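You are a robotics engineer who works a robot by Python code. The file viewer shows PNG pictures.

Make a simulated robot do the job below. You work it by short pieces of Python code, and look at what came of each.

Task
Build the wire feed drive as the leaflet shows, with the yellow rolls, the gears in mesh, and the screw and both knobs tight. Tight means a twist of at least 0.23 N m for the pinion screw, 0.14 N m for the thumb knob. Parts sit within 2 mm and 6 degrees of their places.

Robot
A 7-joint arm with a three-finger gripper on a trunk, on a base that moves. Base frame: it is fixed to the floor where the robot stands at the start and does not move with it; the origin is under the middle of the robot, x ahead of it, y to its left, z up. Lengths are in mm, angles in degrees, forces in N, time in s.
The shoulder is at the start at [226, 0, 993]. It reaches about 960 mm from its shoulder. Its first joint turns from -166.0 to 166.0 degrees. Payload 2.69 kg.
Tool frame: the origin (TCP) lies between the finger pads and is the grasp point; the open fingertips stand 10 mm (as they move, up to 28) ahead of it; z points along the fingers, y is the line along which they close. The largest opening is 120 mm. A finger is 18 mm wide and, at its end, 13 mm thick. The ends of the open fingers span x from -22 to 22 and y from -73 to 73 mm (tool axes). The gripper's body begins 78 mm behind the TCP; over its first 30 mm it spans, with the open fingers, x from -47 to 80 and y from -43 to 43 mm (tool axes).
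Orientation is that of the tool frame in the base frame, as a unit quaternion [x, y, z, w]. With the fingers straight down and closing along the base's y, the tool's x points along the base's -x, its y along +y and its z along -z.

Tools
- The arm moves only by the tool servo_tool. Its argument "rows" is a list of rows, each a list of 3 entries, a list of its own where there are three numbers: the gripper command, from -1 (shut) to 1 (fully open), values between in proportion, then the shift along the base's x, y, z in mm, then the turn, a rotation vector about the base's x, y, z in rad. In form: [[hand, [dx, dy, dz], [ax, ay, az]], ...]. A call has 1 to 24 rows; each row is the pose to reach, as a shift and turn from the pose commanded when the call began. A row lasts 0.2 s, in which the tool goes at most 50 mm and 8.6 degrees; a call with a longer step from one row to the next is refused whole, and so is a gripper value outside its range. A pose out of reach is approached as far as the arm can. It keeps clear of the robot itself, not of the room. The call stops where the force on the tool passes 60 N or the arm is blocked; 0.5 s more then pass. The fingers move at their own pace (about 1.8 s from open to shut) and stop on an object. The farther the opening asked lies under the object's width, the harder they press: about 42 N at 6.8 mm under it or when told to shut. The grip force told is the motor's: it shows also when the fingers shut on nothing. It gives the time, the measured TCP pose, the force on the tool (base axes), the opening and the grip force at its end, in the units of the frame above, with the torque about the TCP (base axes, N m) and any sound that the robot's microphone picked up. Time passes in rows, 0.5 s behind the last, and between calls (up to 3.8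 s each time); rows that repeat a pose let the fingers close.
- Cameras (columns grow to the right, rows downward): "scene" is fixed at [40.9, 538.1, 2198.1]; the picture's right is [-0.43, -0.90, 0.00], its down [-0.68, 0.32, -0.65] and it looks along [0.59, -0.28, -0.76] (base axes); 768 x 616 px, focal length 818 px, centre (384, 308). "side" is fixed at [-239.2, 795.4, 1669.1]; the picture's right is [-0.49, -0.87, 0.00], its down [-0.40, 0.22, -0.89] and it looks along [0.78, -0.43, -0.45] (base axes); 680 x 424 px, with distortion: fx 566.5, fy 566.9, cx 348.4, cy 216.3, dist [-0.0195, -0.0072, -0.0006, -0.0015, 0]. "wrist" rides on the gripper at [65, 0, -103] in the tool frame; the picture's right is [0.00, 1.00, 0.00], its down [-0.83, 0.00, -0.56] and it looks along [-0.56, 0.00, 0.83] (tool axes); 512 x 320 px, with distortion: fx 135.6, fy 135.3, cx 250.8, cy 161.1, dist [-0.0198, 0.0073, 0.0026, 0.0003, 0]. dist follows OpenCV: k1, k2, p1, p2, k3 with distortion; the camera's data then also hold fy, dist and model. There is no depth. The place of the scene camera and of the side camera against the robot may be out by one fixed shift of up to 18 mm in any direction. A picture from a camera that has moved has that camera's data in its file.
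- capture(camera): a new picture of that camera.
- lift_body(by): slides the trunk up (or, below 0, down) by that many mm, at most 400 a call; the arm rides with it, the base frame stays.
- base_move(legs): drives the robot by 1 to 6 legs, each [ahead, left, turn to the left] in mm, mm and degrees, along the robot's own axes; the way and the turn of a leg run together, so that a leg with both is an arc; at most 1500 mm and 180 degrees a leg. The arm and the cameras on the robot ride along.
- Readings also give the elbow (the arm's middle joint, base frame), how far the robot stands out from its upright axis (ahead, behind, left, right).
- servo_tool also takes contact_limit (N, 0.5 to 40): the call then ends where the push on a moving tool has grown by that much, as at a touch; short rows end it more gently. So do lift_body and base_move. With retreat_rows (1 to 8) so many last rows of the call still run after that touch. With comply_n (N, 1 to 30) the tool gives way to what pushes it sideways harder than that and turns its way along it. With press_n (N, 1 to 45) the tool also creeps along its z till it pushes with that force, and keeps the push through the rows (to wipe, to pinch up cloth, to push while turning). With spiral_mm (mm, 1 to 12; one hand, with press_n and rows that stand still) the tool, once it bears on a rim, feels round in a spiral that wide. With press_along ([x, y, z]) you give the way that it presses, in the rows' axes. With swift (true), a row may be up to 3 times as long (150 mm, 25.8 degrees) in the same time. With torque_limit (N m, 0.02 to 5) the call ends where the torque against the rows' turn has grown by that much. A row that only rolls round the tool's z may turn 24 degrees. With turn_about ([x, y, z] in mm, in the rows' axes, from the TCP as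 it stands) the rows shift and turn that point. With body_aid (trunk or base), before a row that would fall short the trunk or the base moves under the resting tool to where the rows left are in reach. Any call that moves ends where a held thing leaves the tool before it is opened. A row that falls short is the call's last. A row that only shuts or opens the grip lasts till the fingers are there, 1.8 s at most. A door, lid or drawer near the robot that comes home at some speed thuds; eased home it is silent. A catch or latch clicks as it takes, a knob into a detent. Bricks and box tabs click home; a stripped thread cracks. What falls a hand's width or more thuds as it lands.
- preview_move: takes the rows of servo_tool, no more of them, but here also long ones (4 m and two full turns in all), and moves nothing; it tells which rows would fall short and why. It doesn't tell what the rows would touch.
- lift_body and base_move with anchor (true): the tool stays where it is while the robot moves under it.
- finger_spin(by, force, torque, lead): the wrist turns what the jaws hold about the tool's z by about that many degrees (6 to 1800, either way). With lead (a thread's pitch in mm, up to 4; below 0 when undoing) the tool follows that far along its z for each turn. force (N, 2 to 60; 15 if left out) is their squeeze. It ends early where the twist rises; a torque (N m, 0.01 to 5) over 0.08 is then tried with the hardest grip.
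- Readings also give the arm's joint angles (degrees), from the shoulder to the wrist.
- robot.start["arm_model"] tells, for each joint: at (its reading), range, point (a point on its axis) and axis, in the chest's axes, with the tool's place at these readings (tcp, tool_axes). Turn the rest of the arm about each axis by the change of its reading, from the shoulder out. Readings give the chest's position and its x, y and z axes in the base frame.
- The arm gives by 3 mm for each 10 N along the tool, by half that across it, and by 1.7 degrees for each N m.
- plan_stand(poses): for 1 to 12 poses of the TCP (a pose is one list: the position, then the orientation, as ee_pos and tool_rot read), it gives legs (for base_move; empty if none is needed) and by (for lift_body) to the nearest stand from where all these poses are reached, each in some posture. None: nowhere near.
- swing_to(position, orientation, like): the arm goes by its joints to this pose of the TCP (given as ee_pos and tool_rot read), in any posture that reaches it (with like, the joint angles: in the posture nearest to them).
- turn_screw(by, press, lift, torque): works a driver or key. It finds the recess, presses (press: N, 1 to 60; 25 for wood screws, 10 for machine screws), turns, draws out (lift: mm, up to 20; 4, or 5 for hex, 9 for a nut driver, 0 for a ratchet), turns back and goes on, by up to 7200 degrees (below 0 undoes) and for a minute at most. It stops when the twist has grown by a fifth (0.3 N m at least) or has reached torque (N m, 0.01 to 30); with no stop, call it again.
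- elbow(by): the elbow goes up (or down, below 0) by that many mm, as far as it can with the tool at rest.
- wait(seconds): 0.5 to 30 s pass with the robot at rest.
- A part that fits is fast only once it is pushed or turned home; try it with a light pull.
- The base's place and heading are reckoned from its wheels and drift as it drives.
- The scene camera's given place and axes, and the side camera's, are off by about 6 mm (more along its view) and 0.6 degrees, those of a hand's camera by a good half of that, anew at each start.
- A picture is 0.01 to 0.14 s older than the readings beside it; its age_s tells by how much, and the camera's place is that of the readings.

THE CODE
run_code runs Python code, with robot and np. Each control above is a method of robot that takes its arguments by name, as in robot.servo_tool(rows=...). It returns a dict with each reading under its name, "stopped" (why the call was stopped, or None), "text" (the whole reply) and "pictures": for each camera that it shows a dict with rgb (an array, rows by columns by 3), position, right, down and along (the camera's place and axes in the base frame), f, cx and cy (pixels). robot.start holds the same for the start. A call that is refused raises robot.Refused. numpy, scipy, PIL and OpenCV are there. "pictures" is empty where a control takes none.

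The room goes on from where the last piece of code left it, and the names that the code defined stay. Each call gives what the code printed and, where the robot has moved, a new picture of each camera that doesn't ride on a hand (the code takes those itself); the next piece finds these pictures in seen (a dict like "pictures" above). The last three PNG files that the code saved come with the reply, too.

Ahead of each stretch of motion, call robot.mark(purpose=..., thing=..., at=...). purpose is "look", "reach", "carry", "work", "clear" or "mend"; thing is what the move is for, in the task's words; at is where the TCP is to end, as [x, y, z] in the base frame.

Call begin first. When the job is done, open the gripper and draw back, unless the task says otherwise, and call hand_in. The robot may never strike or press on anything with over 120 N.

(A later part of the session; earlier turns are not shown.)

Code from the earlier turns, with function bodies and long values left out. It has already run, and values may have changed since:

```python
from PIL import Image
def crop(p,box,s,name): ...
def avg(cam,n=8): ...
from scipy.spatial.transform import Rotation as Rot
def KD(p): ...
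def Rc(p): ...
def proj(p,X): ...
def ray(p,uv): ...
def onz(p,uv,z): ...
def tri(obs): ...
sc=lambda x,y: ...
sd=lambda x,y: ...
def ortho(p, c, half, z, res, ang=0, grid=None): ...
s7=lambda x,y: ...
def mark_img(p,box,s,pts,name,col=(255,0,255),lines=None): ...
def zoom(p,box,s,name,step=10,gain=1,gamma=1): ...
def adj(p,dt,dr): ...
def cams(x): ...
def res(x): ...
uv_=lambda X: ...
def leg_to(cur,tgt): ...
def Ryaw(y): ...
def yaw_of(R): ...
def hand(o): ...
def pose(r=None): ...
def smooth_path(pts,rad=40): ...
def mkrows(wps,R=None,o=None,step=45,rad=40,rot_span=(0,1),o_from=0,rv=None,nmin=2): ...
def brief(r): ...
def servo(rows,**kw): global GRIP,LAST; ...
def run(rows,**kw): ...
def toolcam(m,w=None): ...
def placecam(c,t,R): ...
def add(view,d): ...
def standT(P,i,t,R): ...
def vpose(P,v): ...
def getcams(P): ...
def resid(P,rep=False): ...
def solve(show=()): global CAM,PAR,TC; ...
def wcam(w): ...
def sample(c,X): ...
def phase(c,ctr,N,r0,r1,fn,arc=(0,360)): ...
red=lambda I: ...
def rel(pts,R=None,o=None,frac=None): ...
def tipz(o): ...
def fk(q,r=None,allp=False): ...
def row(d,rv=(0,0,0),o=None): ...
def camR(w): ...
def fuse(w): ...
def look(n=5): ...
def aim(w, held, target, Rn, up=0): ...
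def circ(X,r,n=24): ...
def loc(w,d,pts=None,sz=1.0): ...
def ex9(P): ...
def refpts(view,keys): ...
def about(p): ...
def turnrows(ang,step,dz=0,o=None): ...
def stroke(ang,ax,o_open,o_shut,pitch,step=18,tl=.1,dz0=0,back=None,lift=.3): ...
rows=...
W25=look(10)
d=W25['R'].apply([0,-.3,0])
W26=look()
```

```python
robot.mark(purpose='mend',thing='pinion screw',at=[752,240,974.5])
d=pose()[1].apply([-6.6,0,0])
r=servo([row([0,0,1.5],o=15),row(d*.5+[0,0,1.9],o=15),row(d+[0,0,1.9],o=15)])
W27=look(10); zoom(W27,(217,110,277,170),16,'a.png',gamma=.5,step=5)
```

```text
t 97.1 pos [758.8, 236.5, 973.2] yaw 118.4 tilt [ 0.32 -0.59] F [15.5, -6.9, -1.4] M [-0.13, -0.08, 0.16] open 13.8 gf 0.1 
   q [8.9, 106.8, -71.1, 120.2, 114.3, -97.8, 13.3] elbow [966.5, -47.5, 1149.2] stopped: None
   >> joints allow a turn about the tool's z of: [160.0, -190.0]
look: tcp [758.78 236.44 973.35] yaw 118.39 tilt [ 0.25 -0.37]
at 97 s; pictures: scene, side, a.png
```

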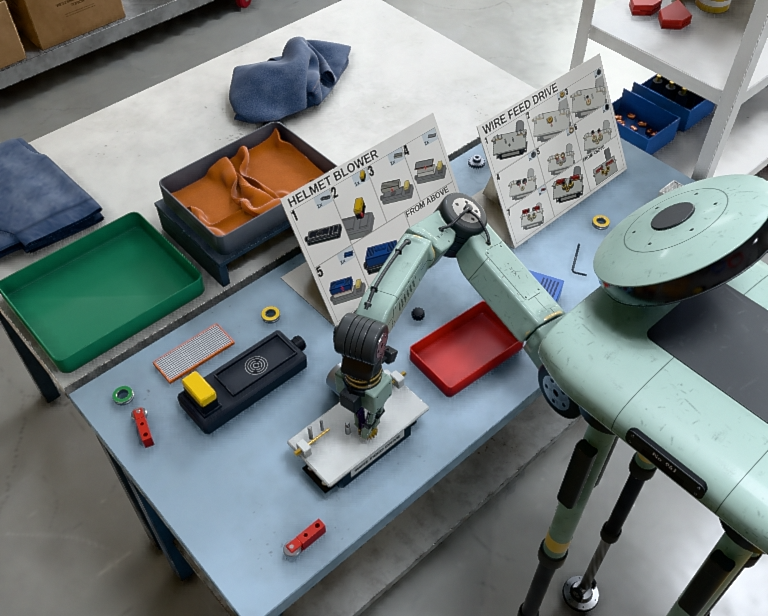

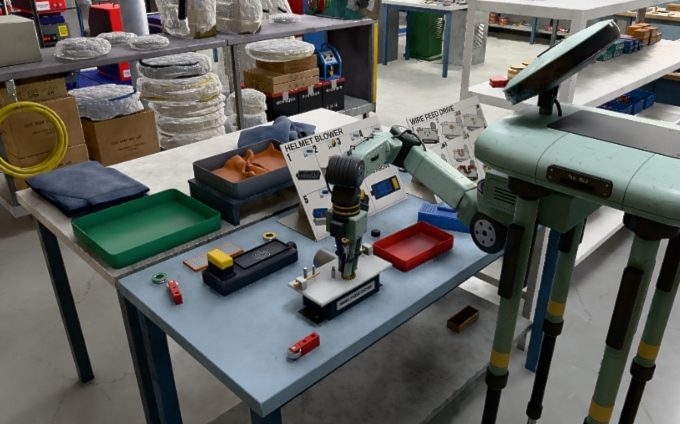

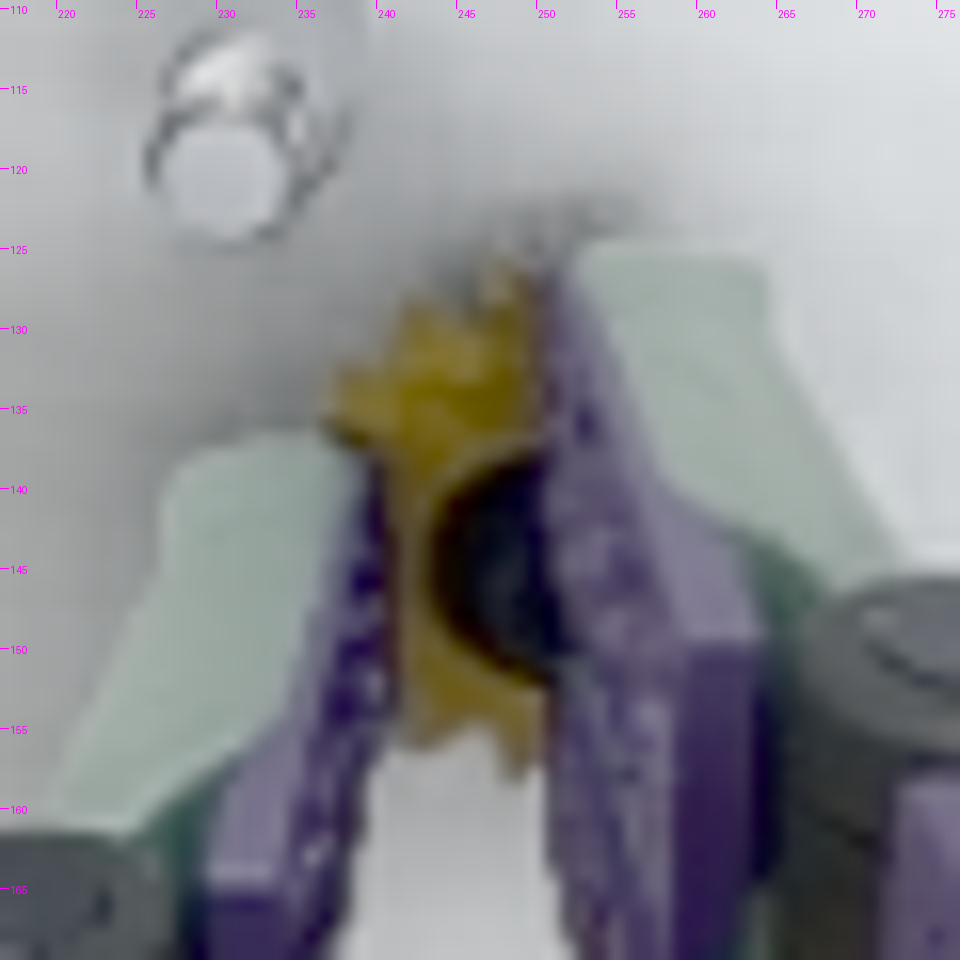

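```python
d=pose()[1].apply([6.6,0,0])
r=servo([row(d*.6),row(d),row(d+[0,0,1],o=20),row(d+[0,0,2],o=20),row(d+[0,0,2],o=20)])
W28=look(10); zoom(W28,(217,110,277,170),16,'a.png',gamma=.5,step=5)
```

```text
t 98.1 pos [759.7, 236.0, 972.9] yaw 117.9 tilt [0.31 0.08] F [11.6, 9.3, -8.8] M [0.18, -0.14, 0.06] open 19.0 gf 0.0 
   q [9.7, 106.6, -70.6, 120.7, 114.0, -97.5, 13.6] elbow [969.5, -49.4, 1147.4] stopped: None
   >> joints allow a turn about the tool's z of: [160.0, -190.0]
look: tcp [759.44 236.89 973.21] yaw 117.94 tilt [0.29 0.28]
at 98 s; pictures: scene, side, a.png
```

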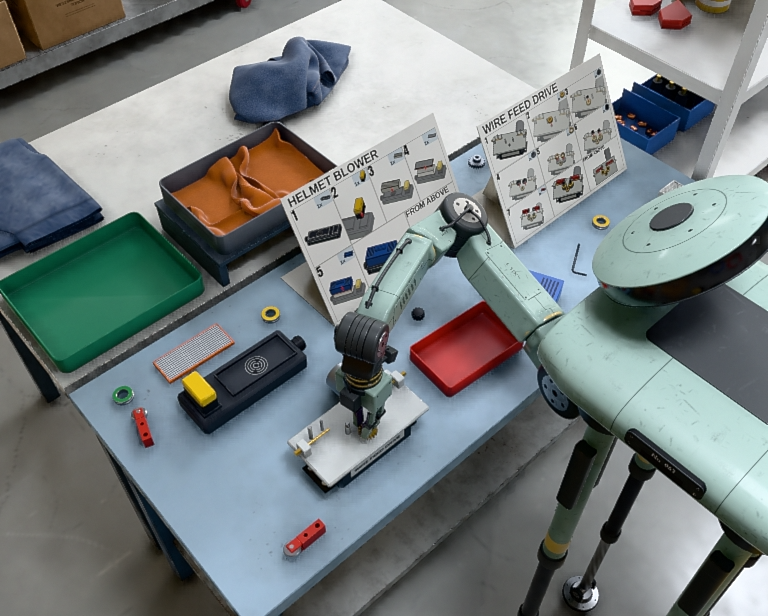

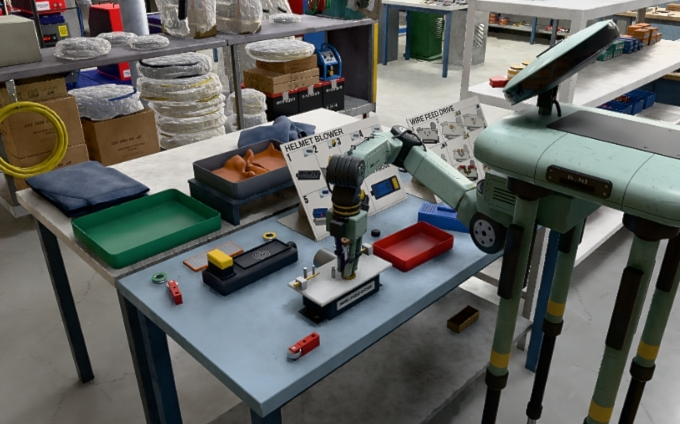

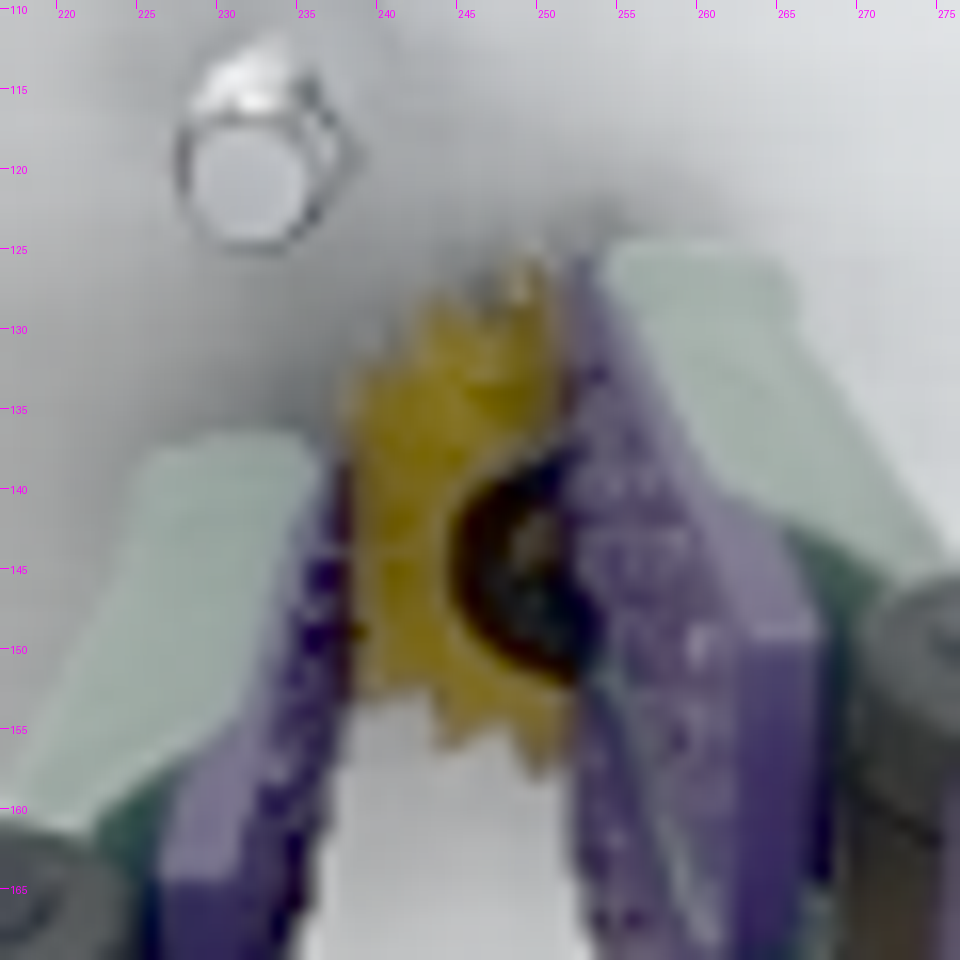

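```python
r=servo(turnrows(-16,2),turn_about=about((0,.5)),torque_limit=.33)
W29=look(10); zoom(W29,(217,110,277,170),16,'a.png',gamma=.5,step=5)
```

```text
t 101.2 pos [758.9, 233.9, 972.0] yaw 102.7 tilt [0.23 0.11] F [8.0, 1.3, -8.1] M [0.19, -0.21, 0.11] open 19.6 gf 0.1 
   q [10.8, 109.2, -71.8, 121.1, 115.4, -94.8, 27.9] elbow [962.5, -58.2, 1163.6] stopped: None
   >> joints allow a turn about the tool's z of: [150.0, -200.0]
look: tcp [759.22 234.08 972.91] yaw 102.55 tilt [0.26 0.26]
at 101 s; pictures: scene, side, a.png
```

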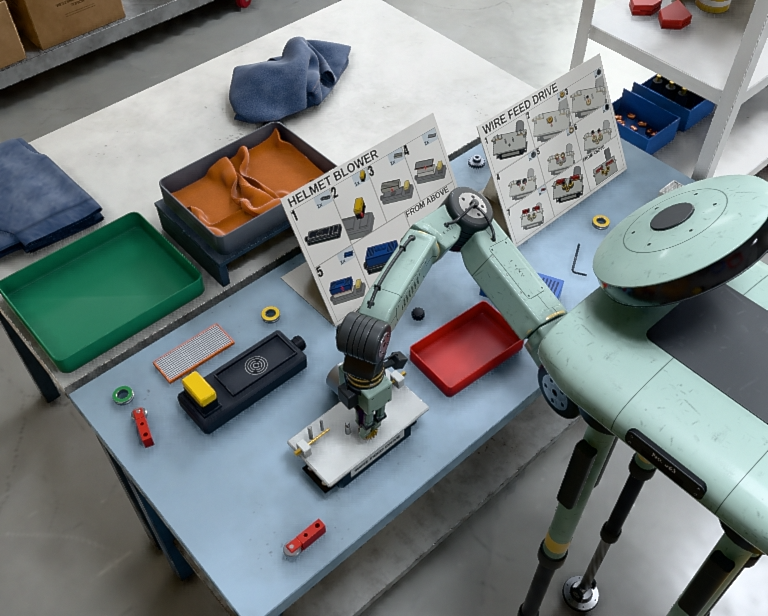

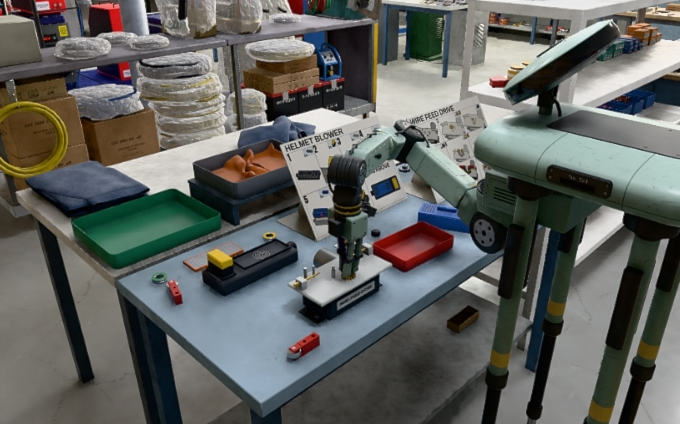

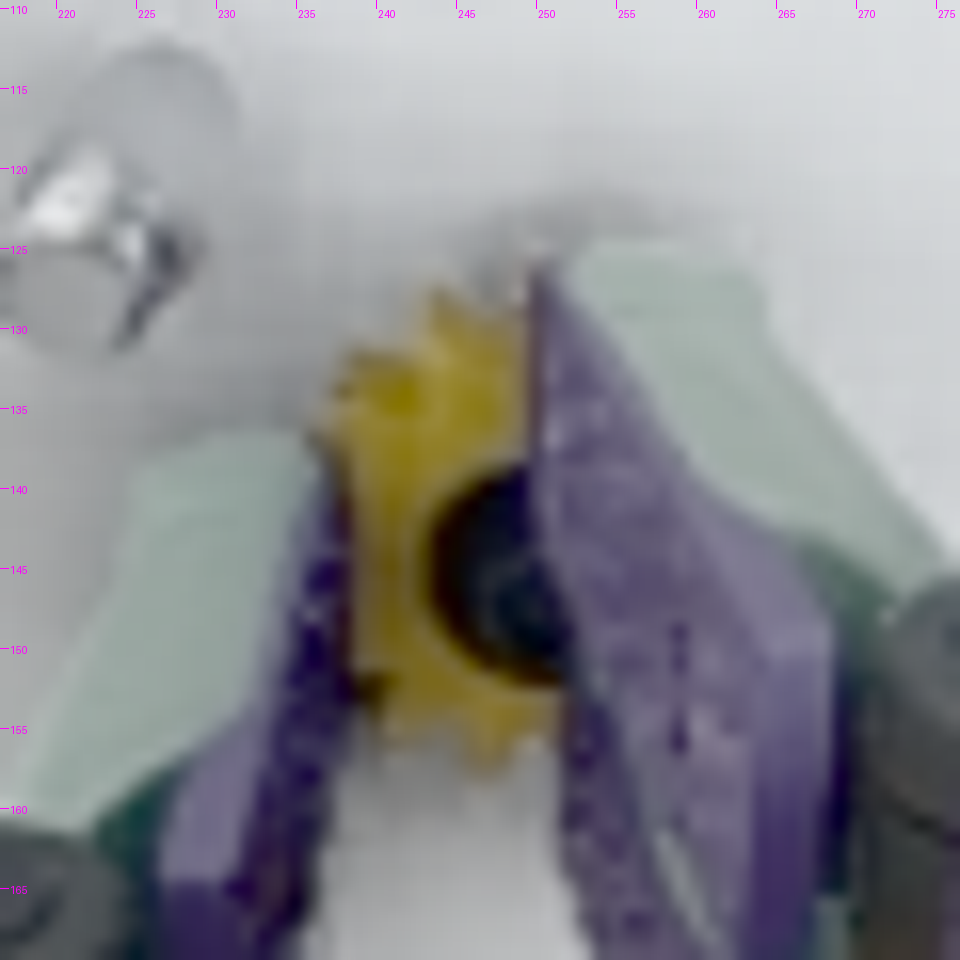

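```python
r=servo([row([0,0,z]) for z in np.arange(1,8.1,1)],contact_limit=25)
W30=look(10); zoom(W30,(217,110,277,170),16,'a.png',gamma=.5,step=5)
```

```text
t 103.1 pos [761.1, 235.0, 974.1] yaw 102.3 tilt [0.89 0.02] F [11.0, 1.7, -25.2] M [0.3, -0.53, 0.02] open 19.6 gf 0.1 
   q [10.7, 109.5, -71.7, 121.0, 115.4, -95.2, 28.2] elbow [965.4, -58.8, 1164.0] stopped: None
   >> joints allow a turn about the tool's z of: [150.0, -200.0]
look: tcp [760.99 235.38 974.18] yaw 102.27 tilt [0.83 0.05]
at 103 s; pictures: scene, side, a.png
```

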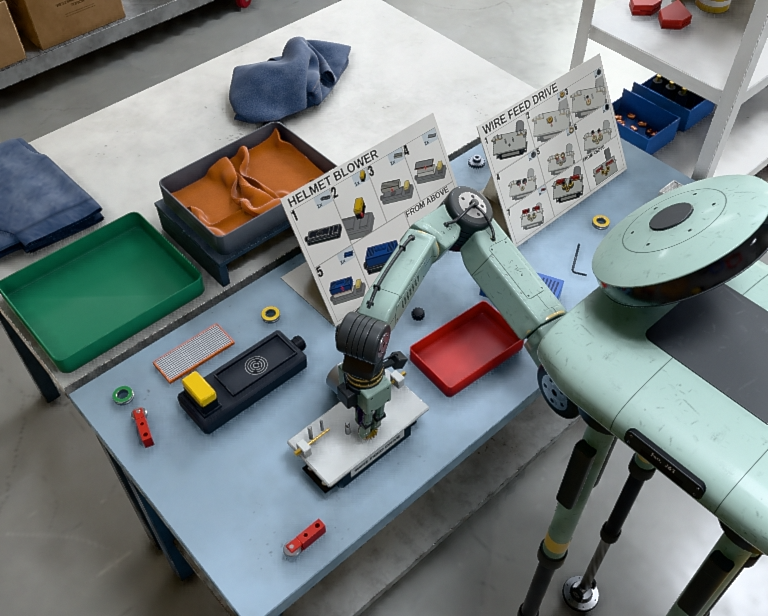

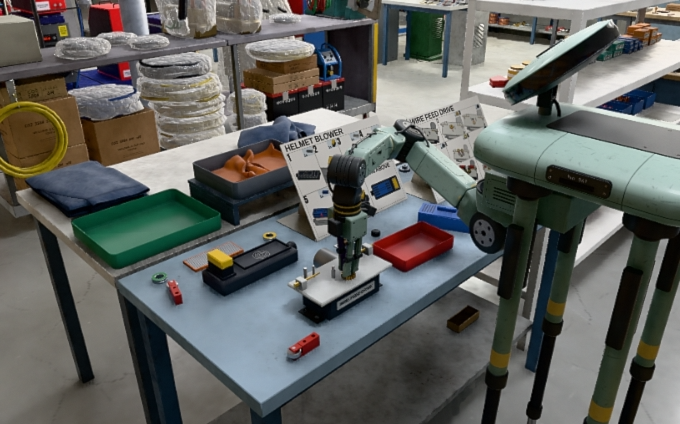

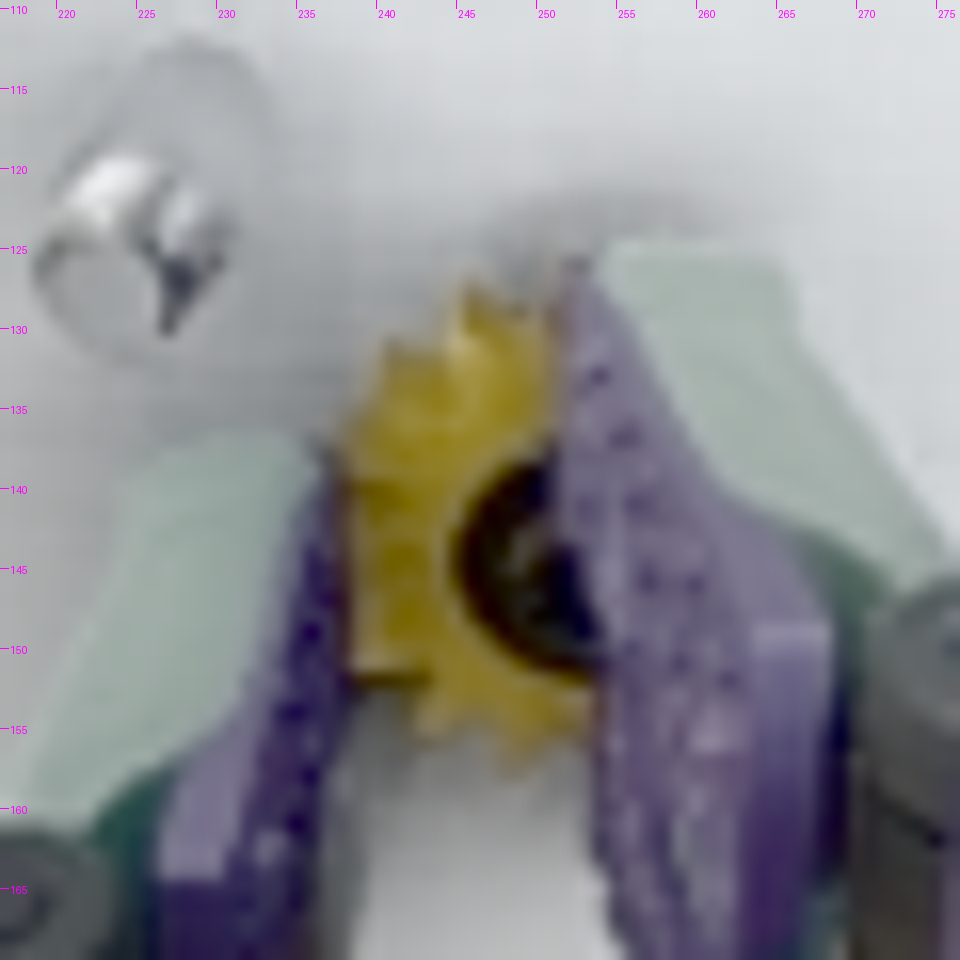

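```python
r=servo([row([0,0,-3]),row([0,0,-4],o=26),row([0,0,-4],o=32),row([0,0,-4],o=32)])
W31=look(10); zoom(W31,(207,110,297,200),11,'a.png',gamma=.5,step=5)
im=Image.new('RGB',(1500,750)); im.paste(zoom(avg('side',6),(325,240,375,290),15,None,gamma=.6,step=5),(0,0)); im.paste(zoom(avg('scene',6),(345,400,395,450),15,None,gamma=.6,step=5),(750,0)); im.save('b.png')
```

```text
t 104.1 pos [763.4, 234.4, 973.6] yaw 101.8 tilt [1.04 0.19] F [17.2, 3.5, -16.7] M [0.26, -0.43, 0.02] open 30.5 gf 0.1 
   q [10.8, 109.5, -71.9, 120.9, 115.0, -95.3, 28.3] elbow [965.4, -58.8, 1164.0] stopped: None
   >> mean force: [16.94, 4.05, -17.06]
   >> joints allow a turn about the tool's z of: [150.0, -200.0]
look: tcp [763.52 235.01 973.75] yaw 101.92 tilt [1.09 0.2 ]
at 104 s; pictures: scene, side, a.png, b.png
```

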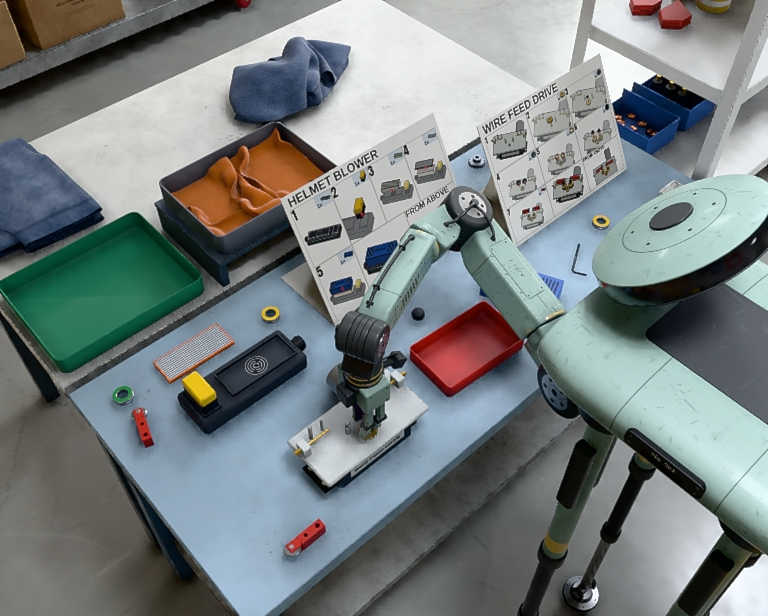

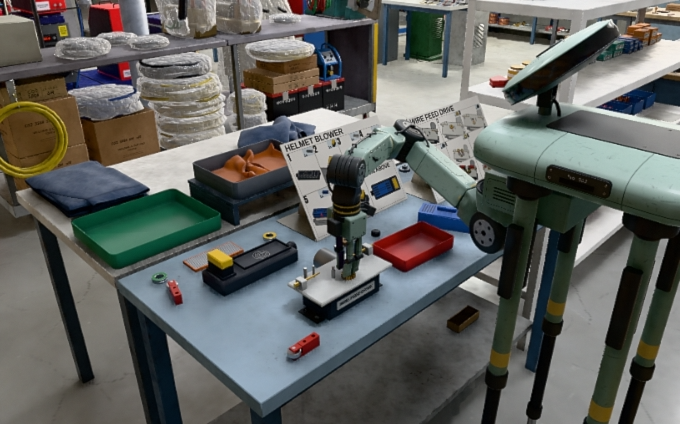

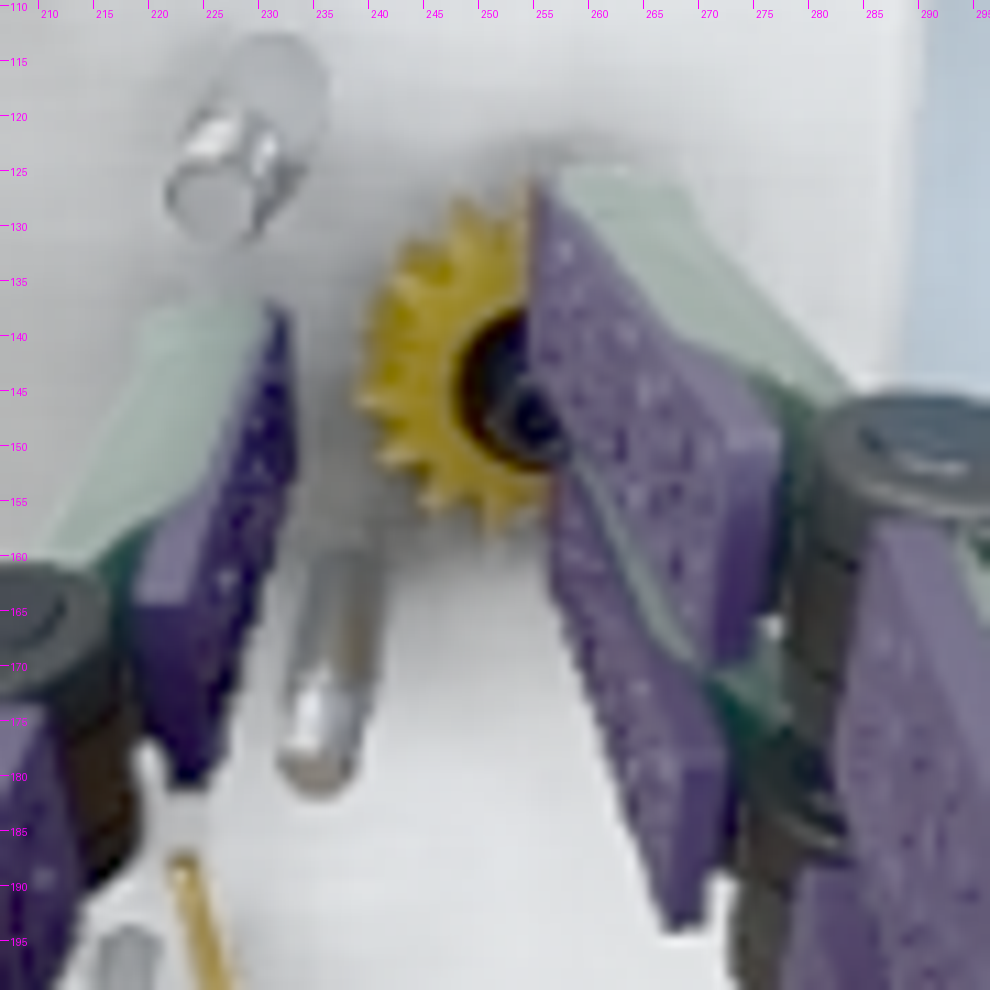

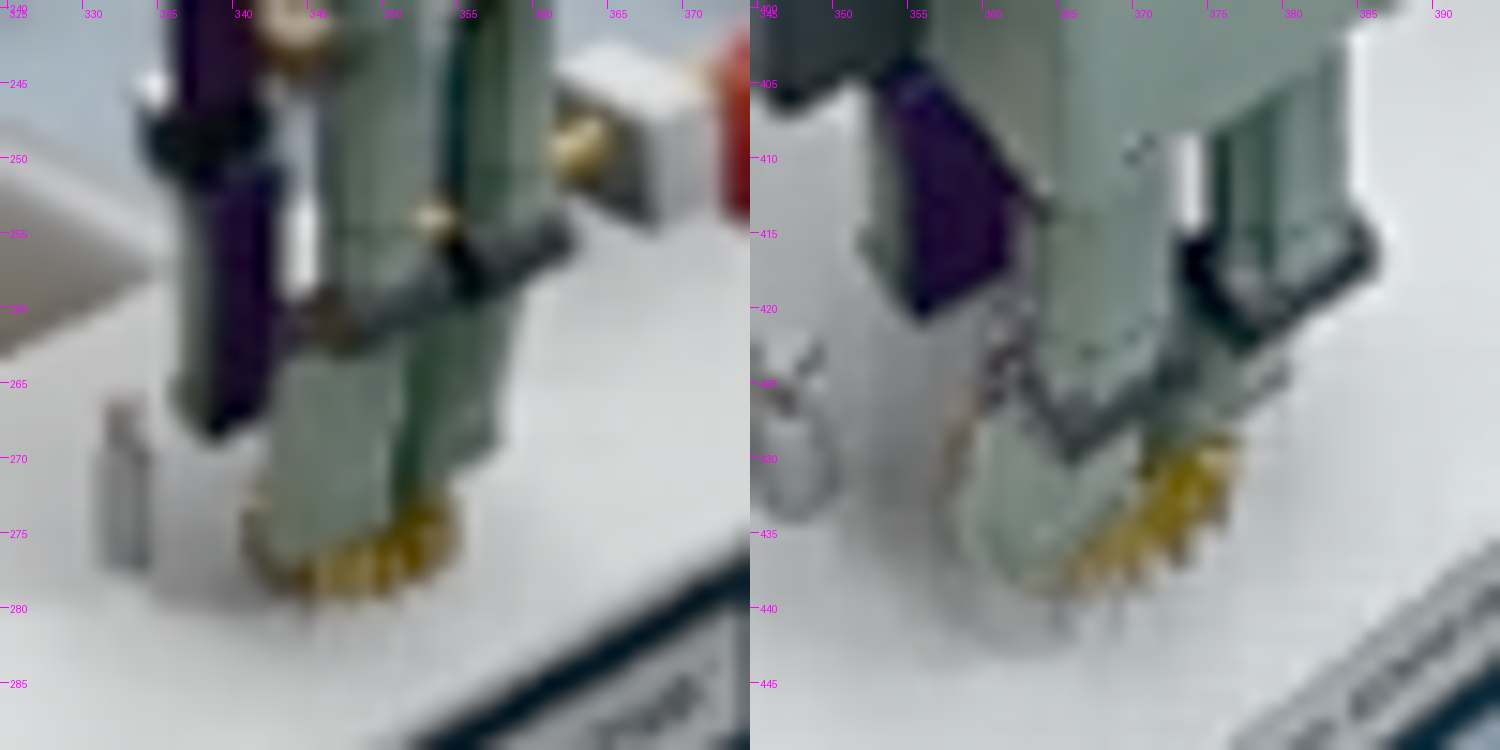

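```python
rows=[row([0,0,-1.5],o=21)]+[row([0,0,-1.5],r_[2],o=21) for r_ in turnrows(-32,2.5)]
r=servo(rows,turn_about=about((0,.5)),torque_limit=.36)
W32=look(10); zoom(W32,(207,110,297,200),11,'a.png',gamma=.5,step=5)
```

```text
t 107.3 pos [756.8, 233.5, 979.0] yaw 70.0 tilt [ 0.07 -0.09] F [-0.1, 0.3, -0.7] M [0.01, 0.02, -0.02] open 20.7 gf 0.1 
   q [10.8, 110.3, -71.6, 120.6, 116.7, -94.5, 60.2] elbow [963.7, -59.6, 1171.0] stopped: None
   >> joints allow a turn about the tool's z of: [120.0, -240.0]
look: tcp [756.39 233.86 978.77] yaw 70.05 tilt [-0.01  0.14]
at 107 s; pictures: scene, side, a.png
```

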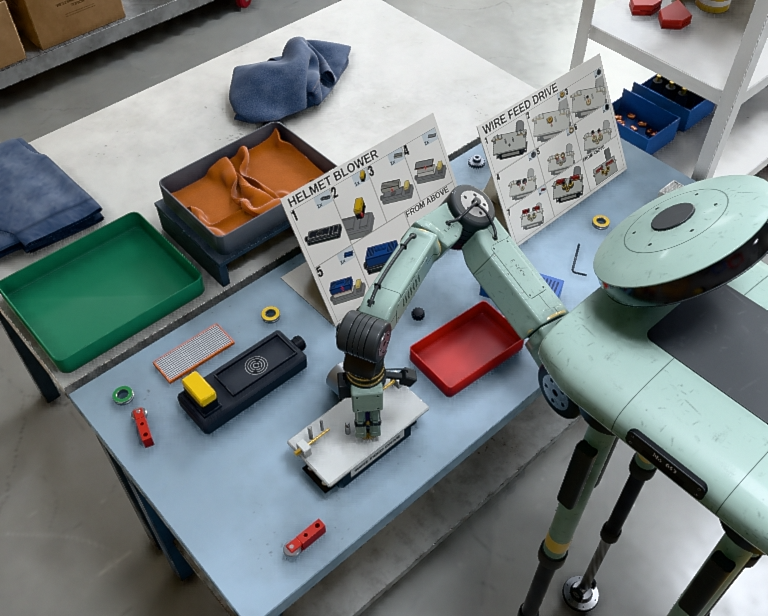

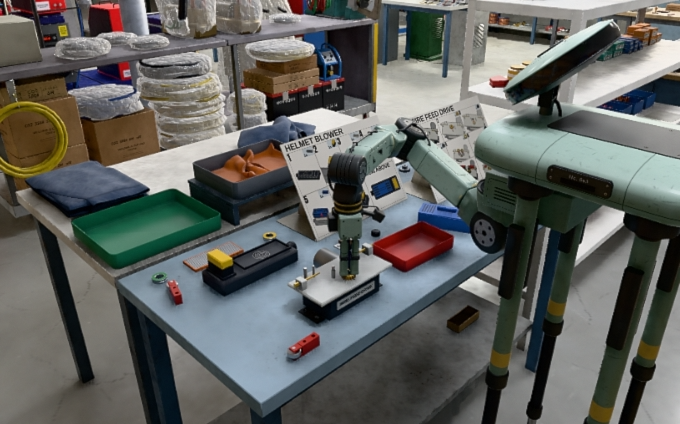

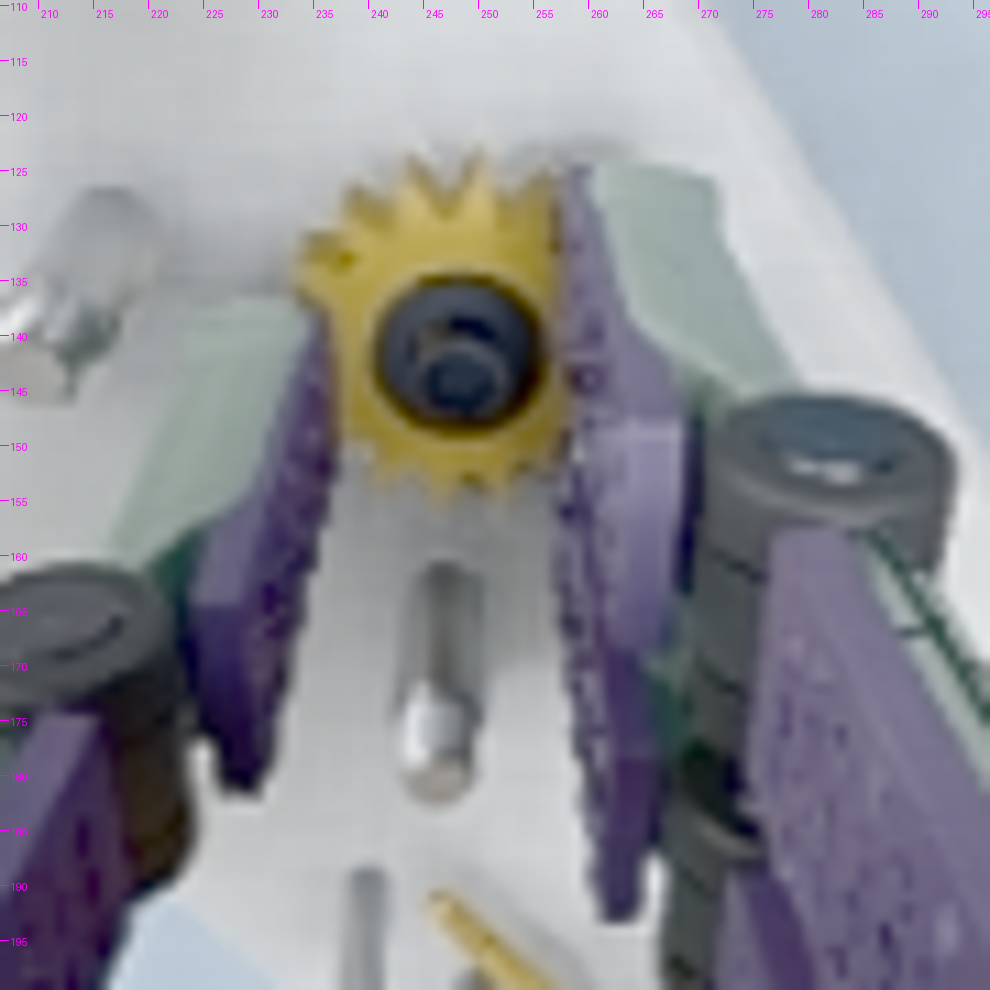

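```python
st=onz(TC,(248.2,141.7),33.2); print(st)
ax=W32['R'].apply([st[0],st[1],0]); R=Ryaw(140); dd=-R.apply([6.4-st[0],0-st[1],0])
rows=[row(dd*f+[0,0,-4.1*max(0,2*f-1)],[0,0,np.radians(70)*f],o=16) for f in np.linspace(1/9,1,9)]
r=servo(rows,turn_about=[float(ax[0]),float(ax[1]),0])
W33=look(10); zoom(W33,(217,110,277,170),16,'a.png',gamma=.5,step=5)
```

```text
[ 0.79  0.94 33.2 ]
t 109.6 pos [748.6, 237.1, 974.2] yaw 139.9 tilt [-0.25 -0.03] F [1.4, 0.6, 0.7] M [0.01, -0.01, -0.01] open 15.7 gf 0.1 
   q [7.5, 104.0, -69.2, 120.7, 113.1, -99.9, -6.1] elbow [969.7, -37.1, 1135.4] stopped: None
   >> joints allow a turn about the tool's z of: [180.0, -170.0]
look: tcp [748.91 237.42 974.82] yaw 140.03 tilt [-0.27  0.03]
at 110 s; pictures: scene, side, a.png
```

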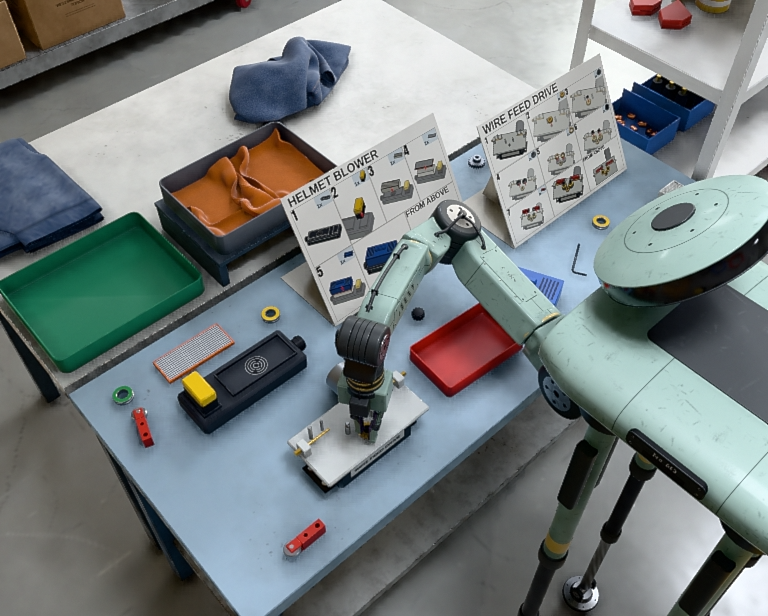

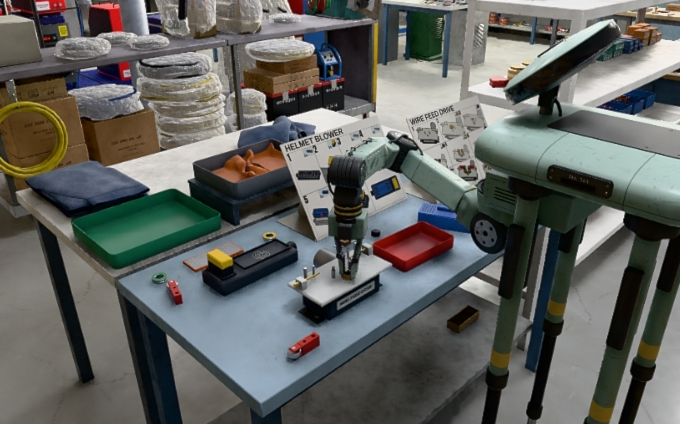

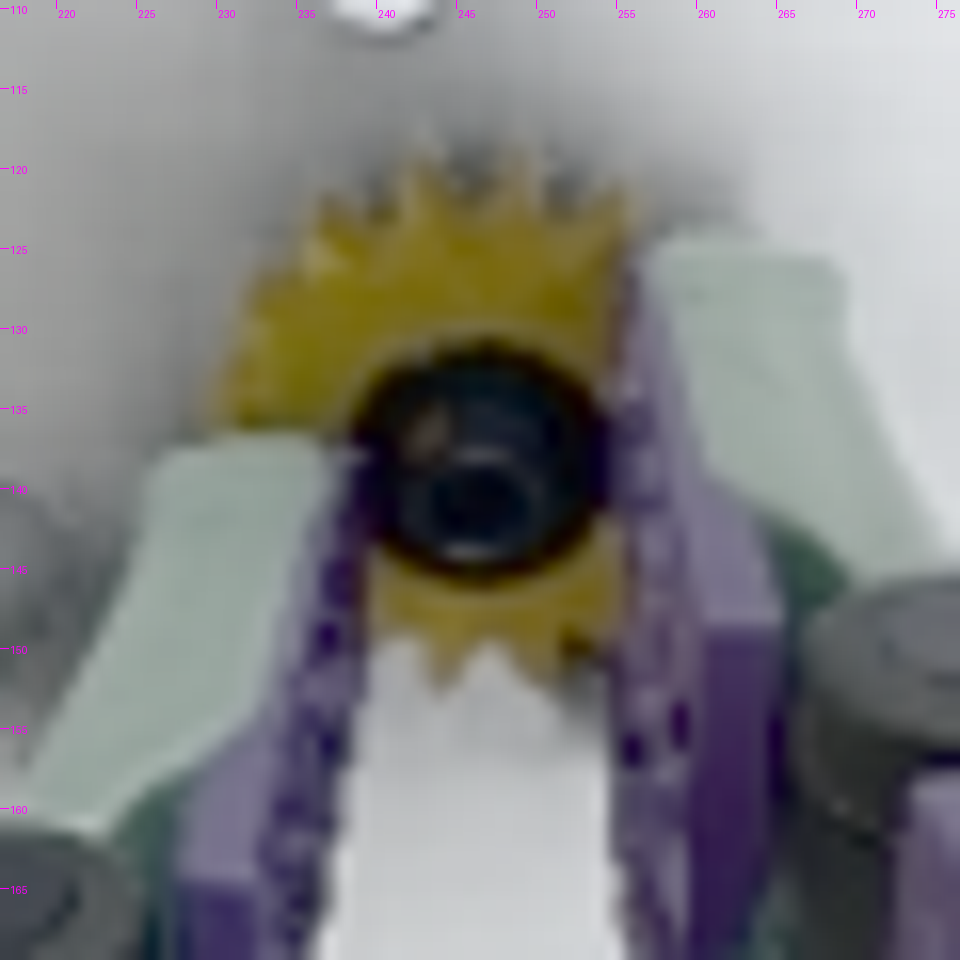

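```python
st=onz(TC,(246.4,138.4),29.3); print(st)
robot.mark(purpose='work',thing='pinion screw',at=[750,238,974.5])
d=W33['R'].apply([0,-.6,0]); d[2]=0
r=servo([row(d,o=0)]*2)
def tq(r,ax=(6.4,0)):
    a=Rot.from_quat(r['tool_rot']).apply([ax[0],ax[1],0])/1000; F=np.array(r['force']); return r['moment'][2]-(a[0]*F[1]-a[1]*F[0])
print('tq',tq(r))
if r['opening']>6.5:
    for i in range(2):
        r=servo(turnrows(-6,1.5),turn_about=about((6.4,0)),torque_limit=.33); print('tq',tq(r))
        if r['stopped'] or tq(r)>.3 or r['opening']<6.5: break
W34=look(10); zoom(W34,(217,110,277,170),16,'a.png',gamma=.5,step=5)
```

```text
[ 6.38 -0.81 29.3 ]
t 110.7 pos [749.0, 237.6, 974.1] yaw 139.9 tilt [-0.11  0.04] F [-0.2, 0.9, 0.2] M [0.02, -0.06, 0.04] open 9.6 gf 41.7 
   q [7.4, 103.9, -69.2, 120.6, 113.0, -100.0, -6.2] elbow [971.5, -39.2, 1134.5] stopped: None
   >> joints allow a turn about the tool's z of: [180.0, -170.0]
tq 0.0364212171055594
t 112.2 pos [749.1, 237.6, 974.4] yaw 134.7 tilt [-0.04 -0.11] F [-0.4, 0.0, 0.8] M [0.0, -0.04, 0.17] open 10.1 gf 41.9 
   q [7.6, 104.6, -69.5, 120.6, 113.2, -99.3, -1.1] elbow [970.7, -42.7, 1137.7] stopped: None
   >> joints allow a turn about the tool's z of: [180.0, -170.0]
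tq 0.17181913563397674
t 113.4 pos [750.6, 239.0, 974.8] yaw 128.3 tilt [-0.1  -0.21] F [1.3, 0.3, 0.1] M [-0.05, 0.01, 0.07] open 10.1 gf 41.7 
   q [8.1, 106.2, -70.5, 120.2, 114.2, -97.9, 4.5] elbow [967.6, -45.0, 1148.2] stopped: None
   >> joints allow a turn about the tool's z of: [170.0, -180.0]
tq 0.06228101253874613
look: tcp [750.48 239.15 975.  ] yaw 128.21 tilt [-0.16 -0.  ]
at 113 s; pictures: scene, side, a.png
```

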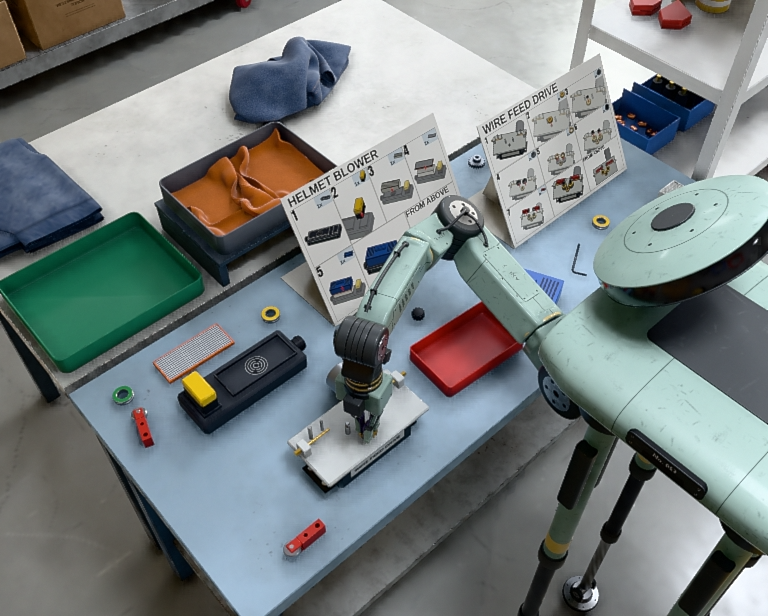

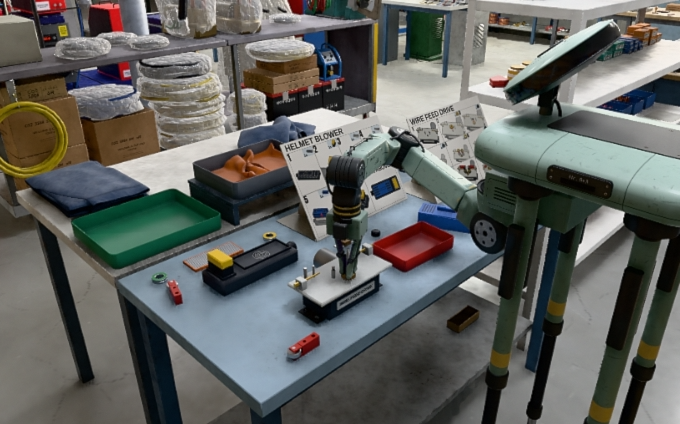

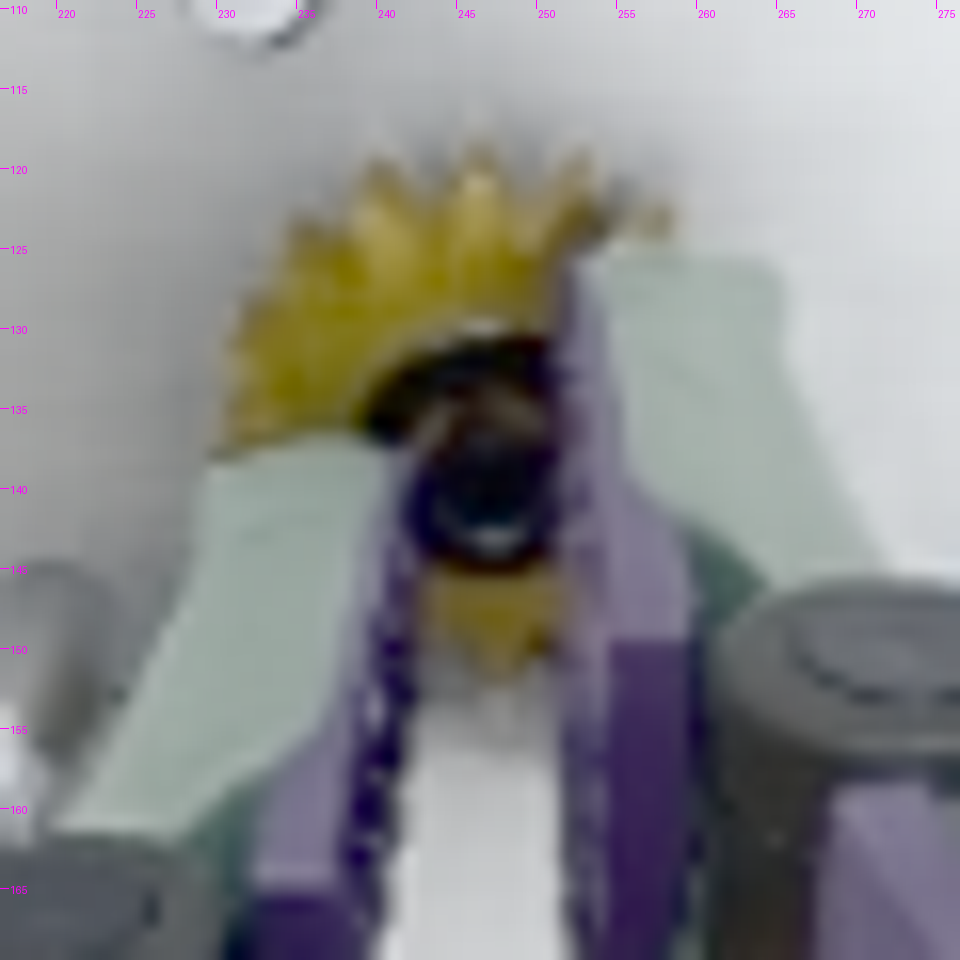

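```python
r=servo(turnrows(-30,2),turn_about=about((6.8,0)),torque_limit=.24); print('tq',tq(r))
W35=look(10); zoom(W35,(217,110,277,170),16,'a.png',gamma=.5,step=5)
```

```text
t 116.7 pos [754.0, 239.8, 975.2] yaw 98.2 tilt [0.08 0.09] F [-1.8, 1.3, 1.0] M [0.04, 0.05, -0.01] open 8.7 gf 41.9 
   q [10.0, 110.6, -72.8, 120.2, 116.3, -93.5, 31.9] elbow [959.4, -55.1, 1170.8] stopped: None
   >> joints allow a turn about the tool's z of: [140.0, -210.0]
tq 0.00021750512212137182
look: tcp [754.06 240.4  975.31] yaw 98.21 tilt [-0.05  0.19]
at 117 s; pictures: scene, side, a.png
```

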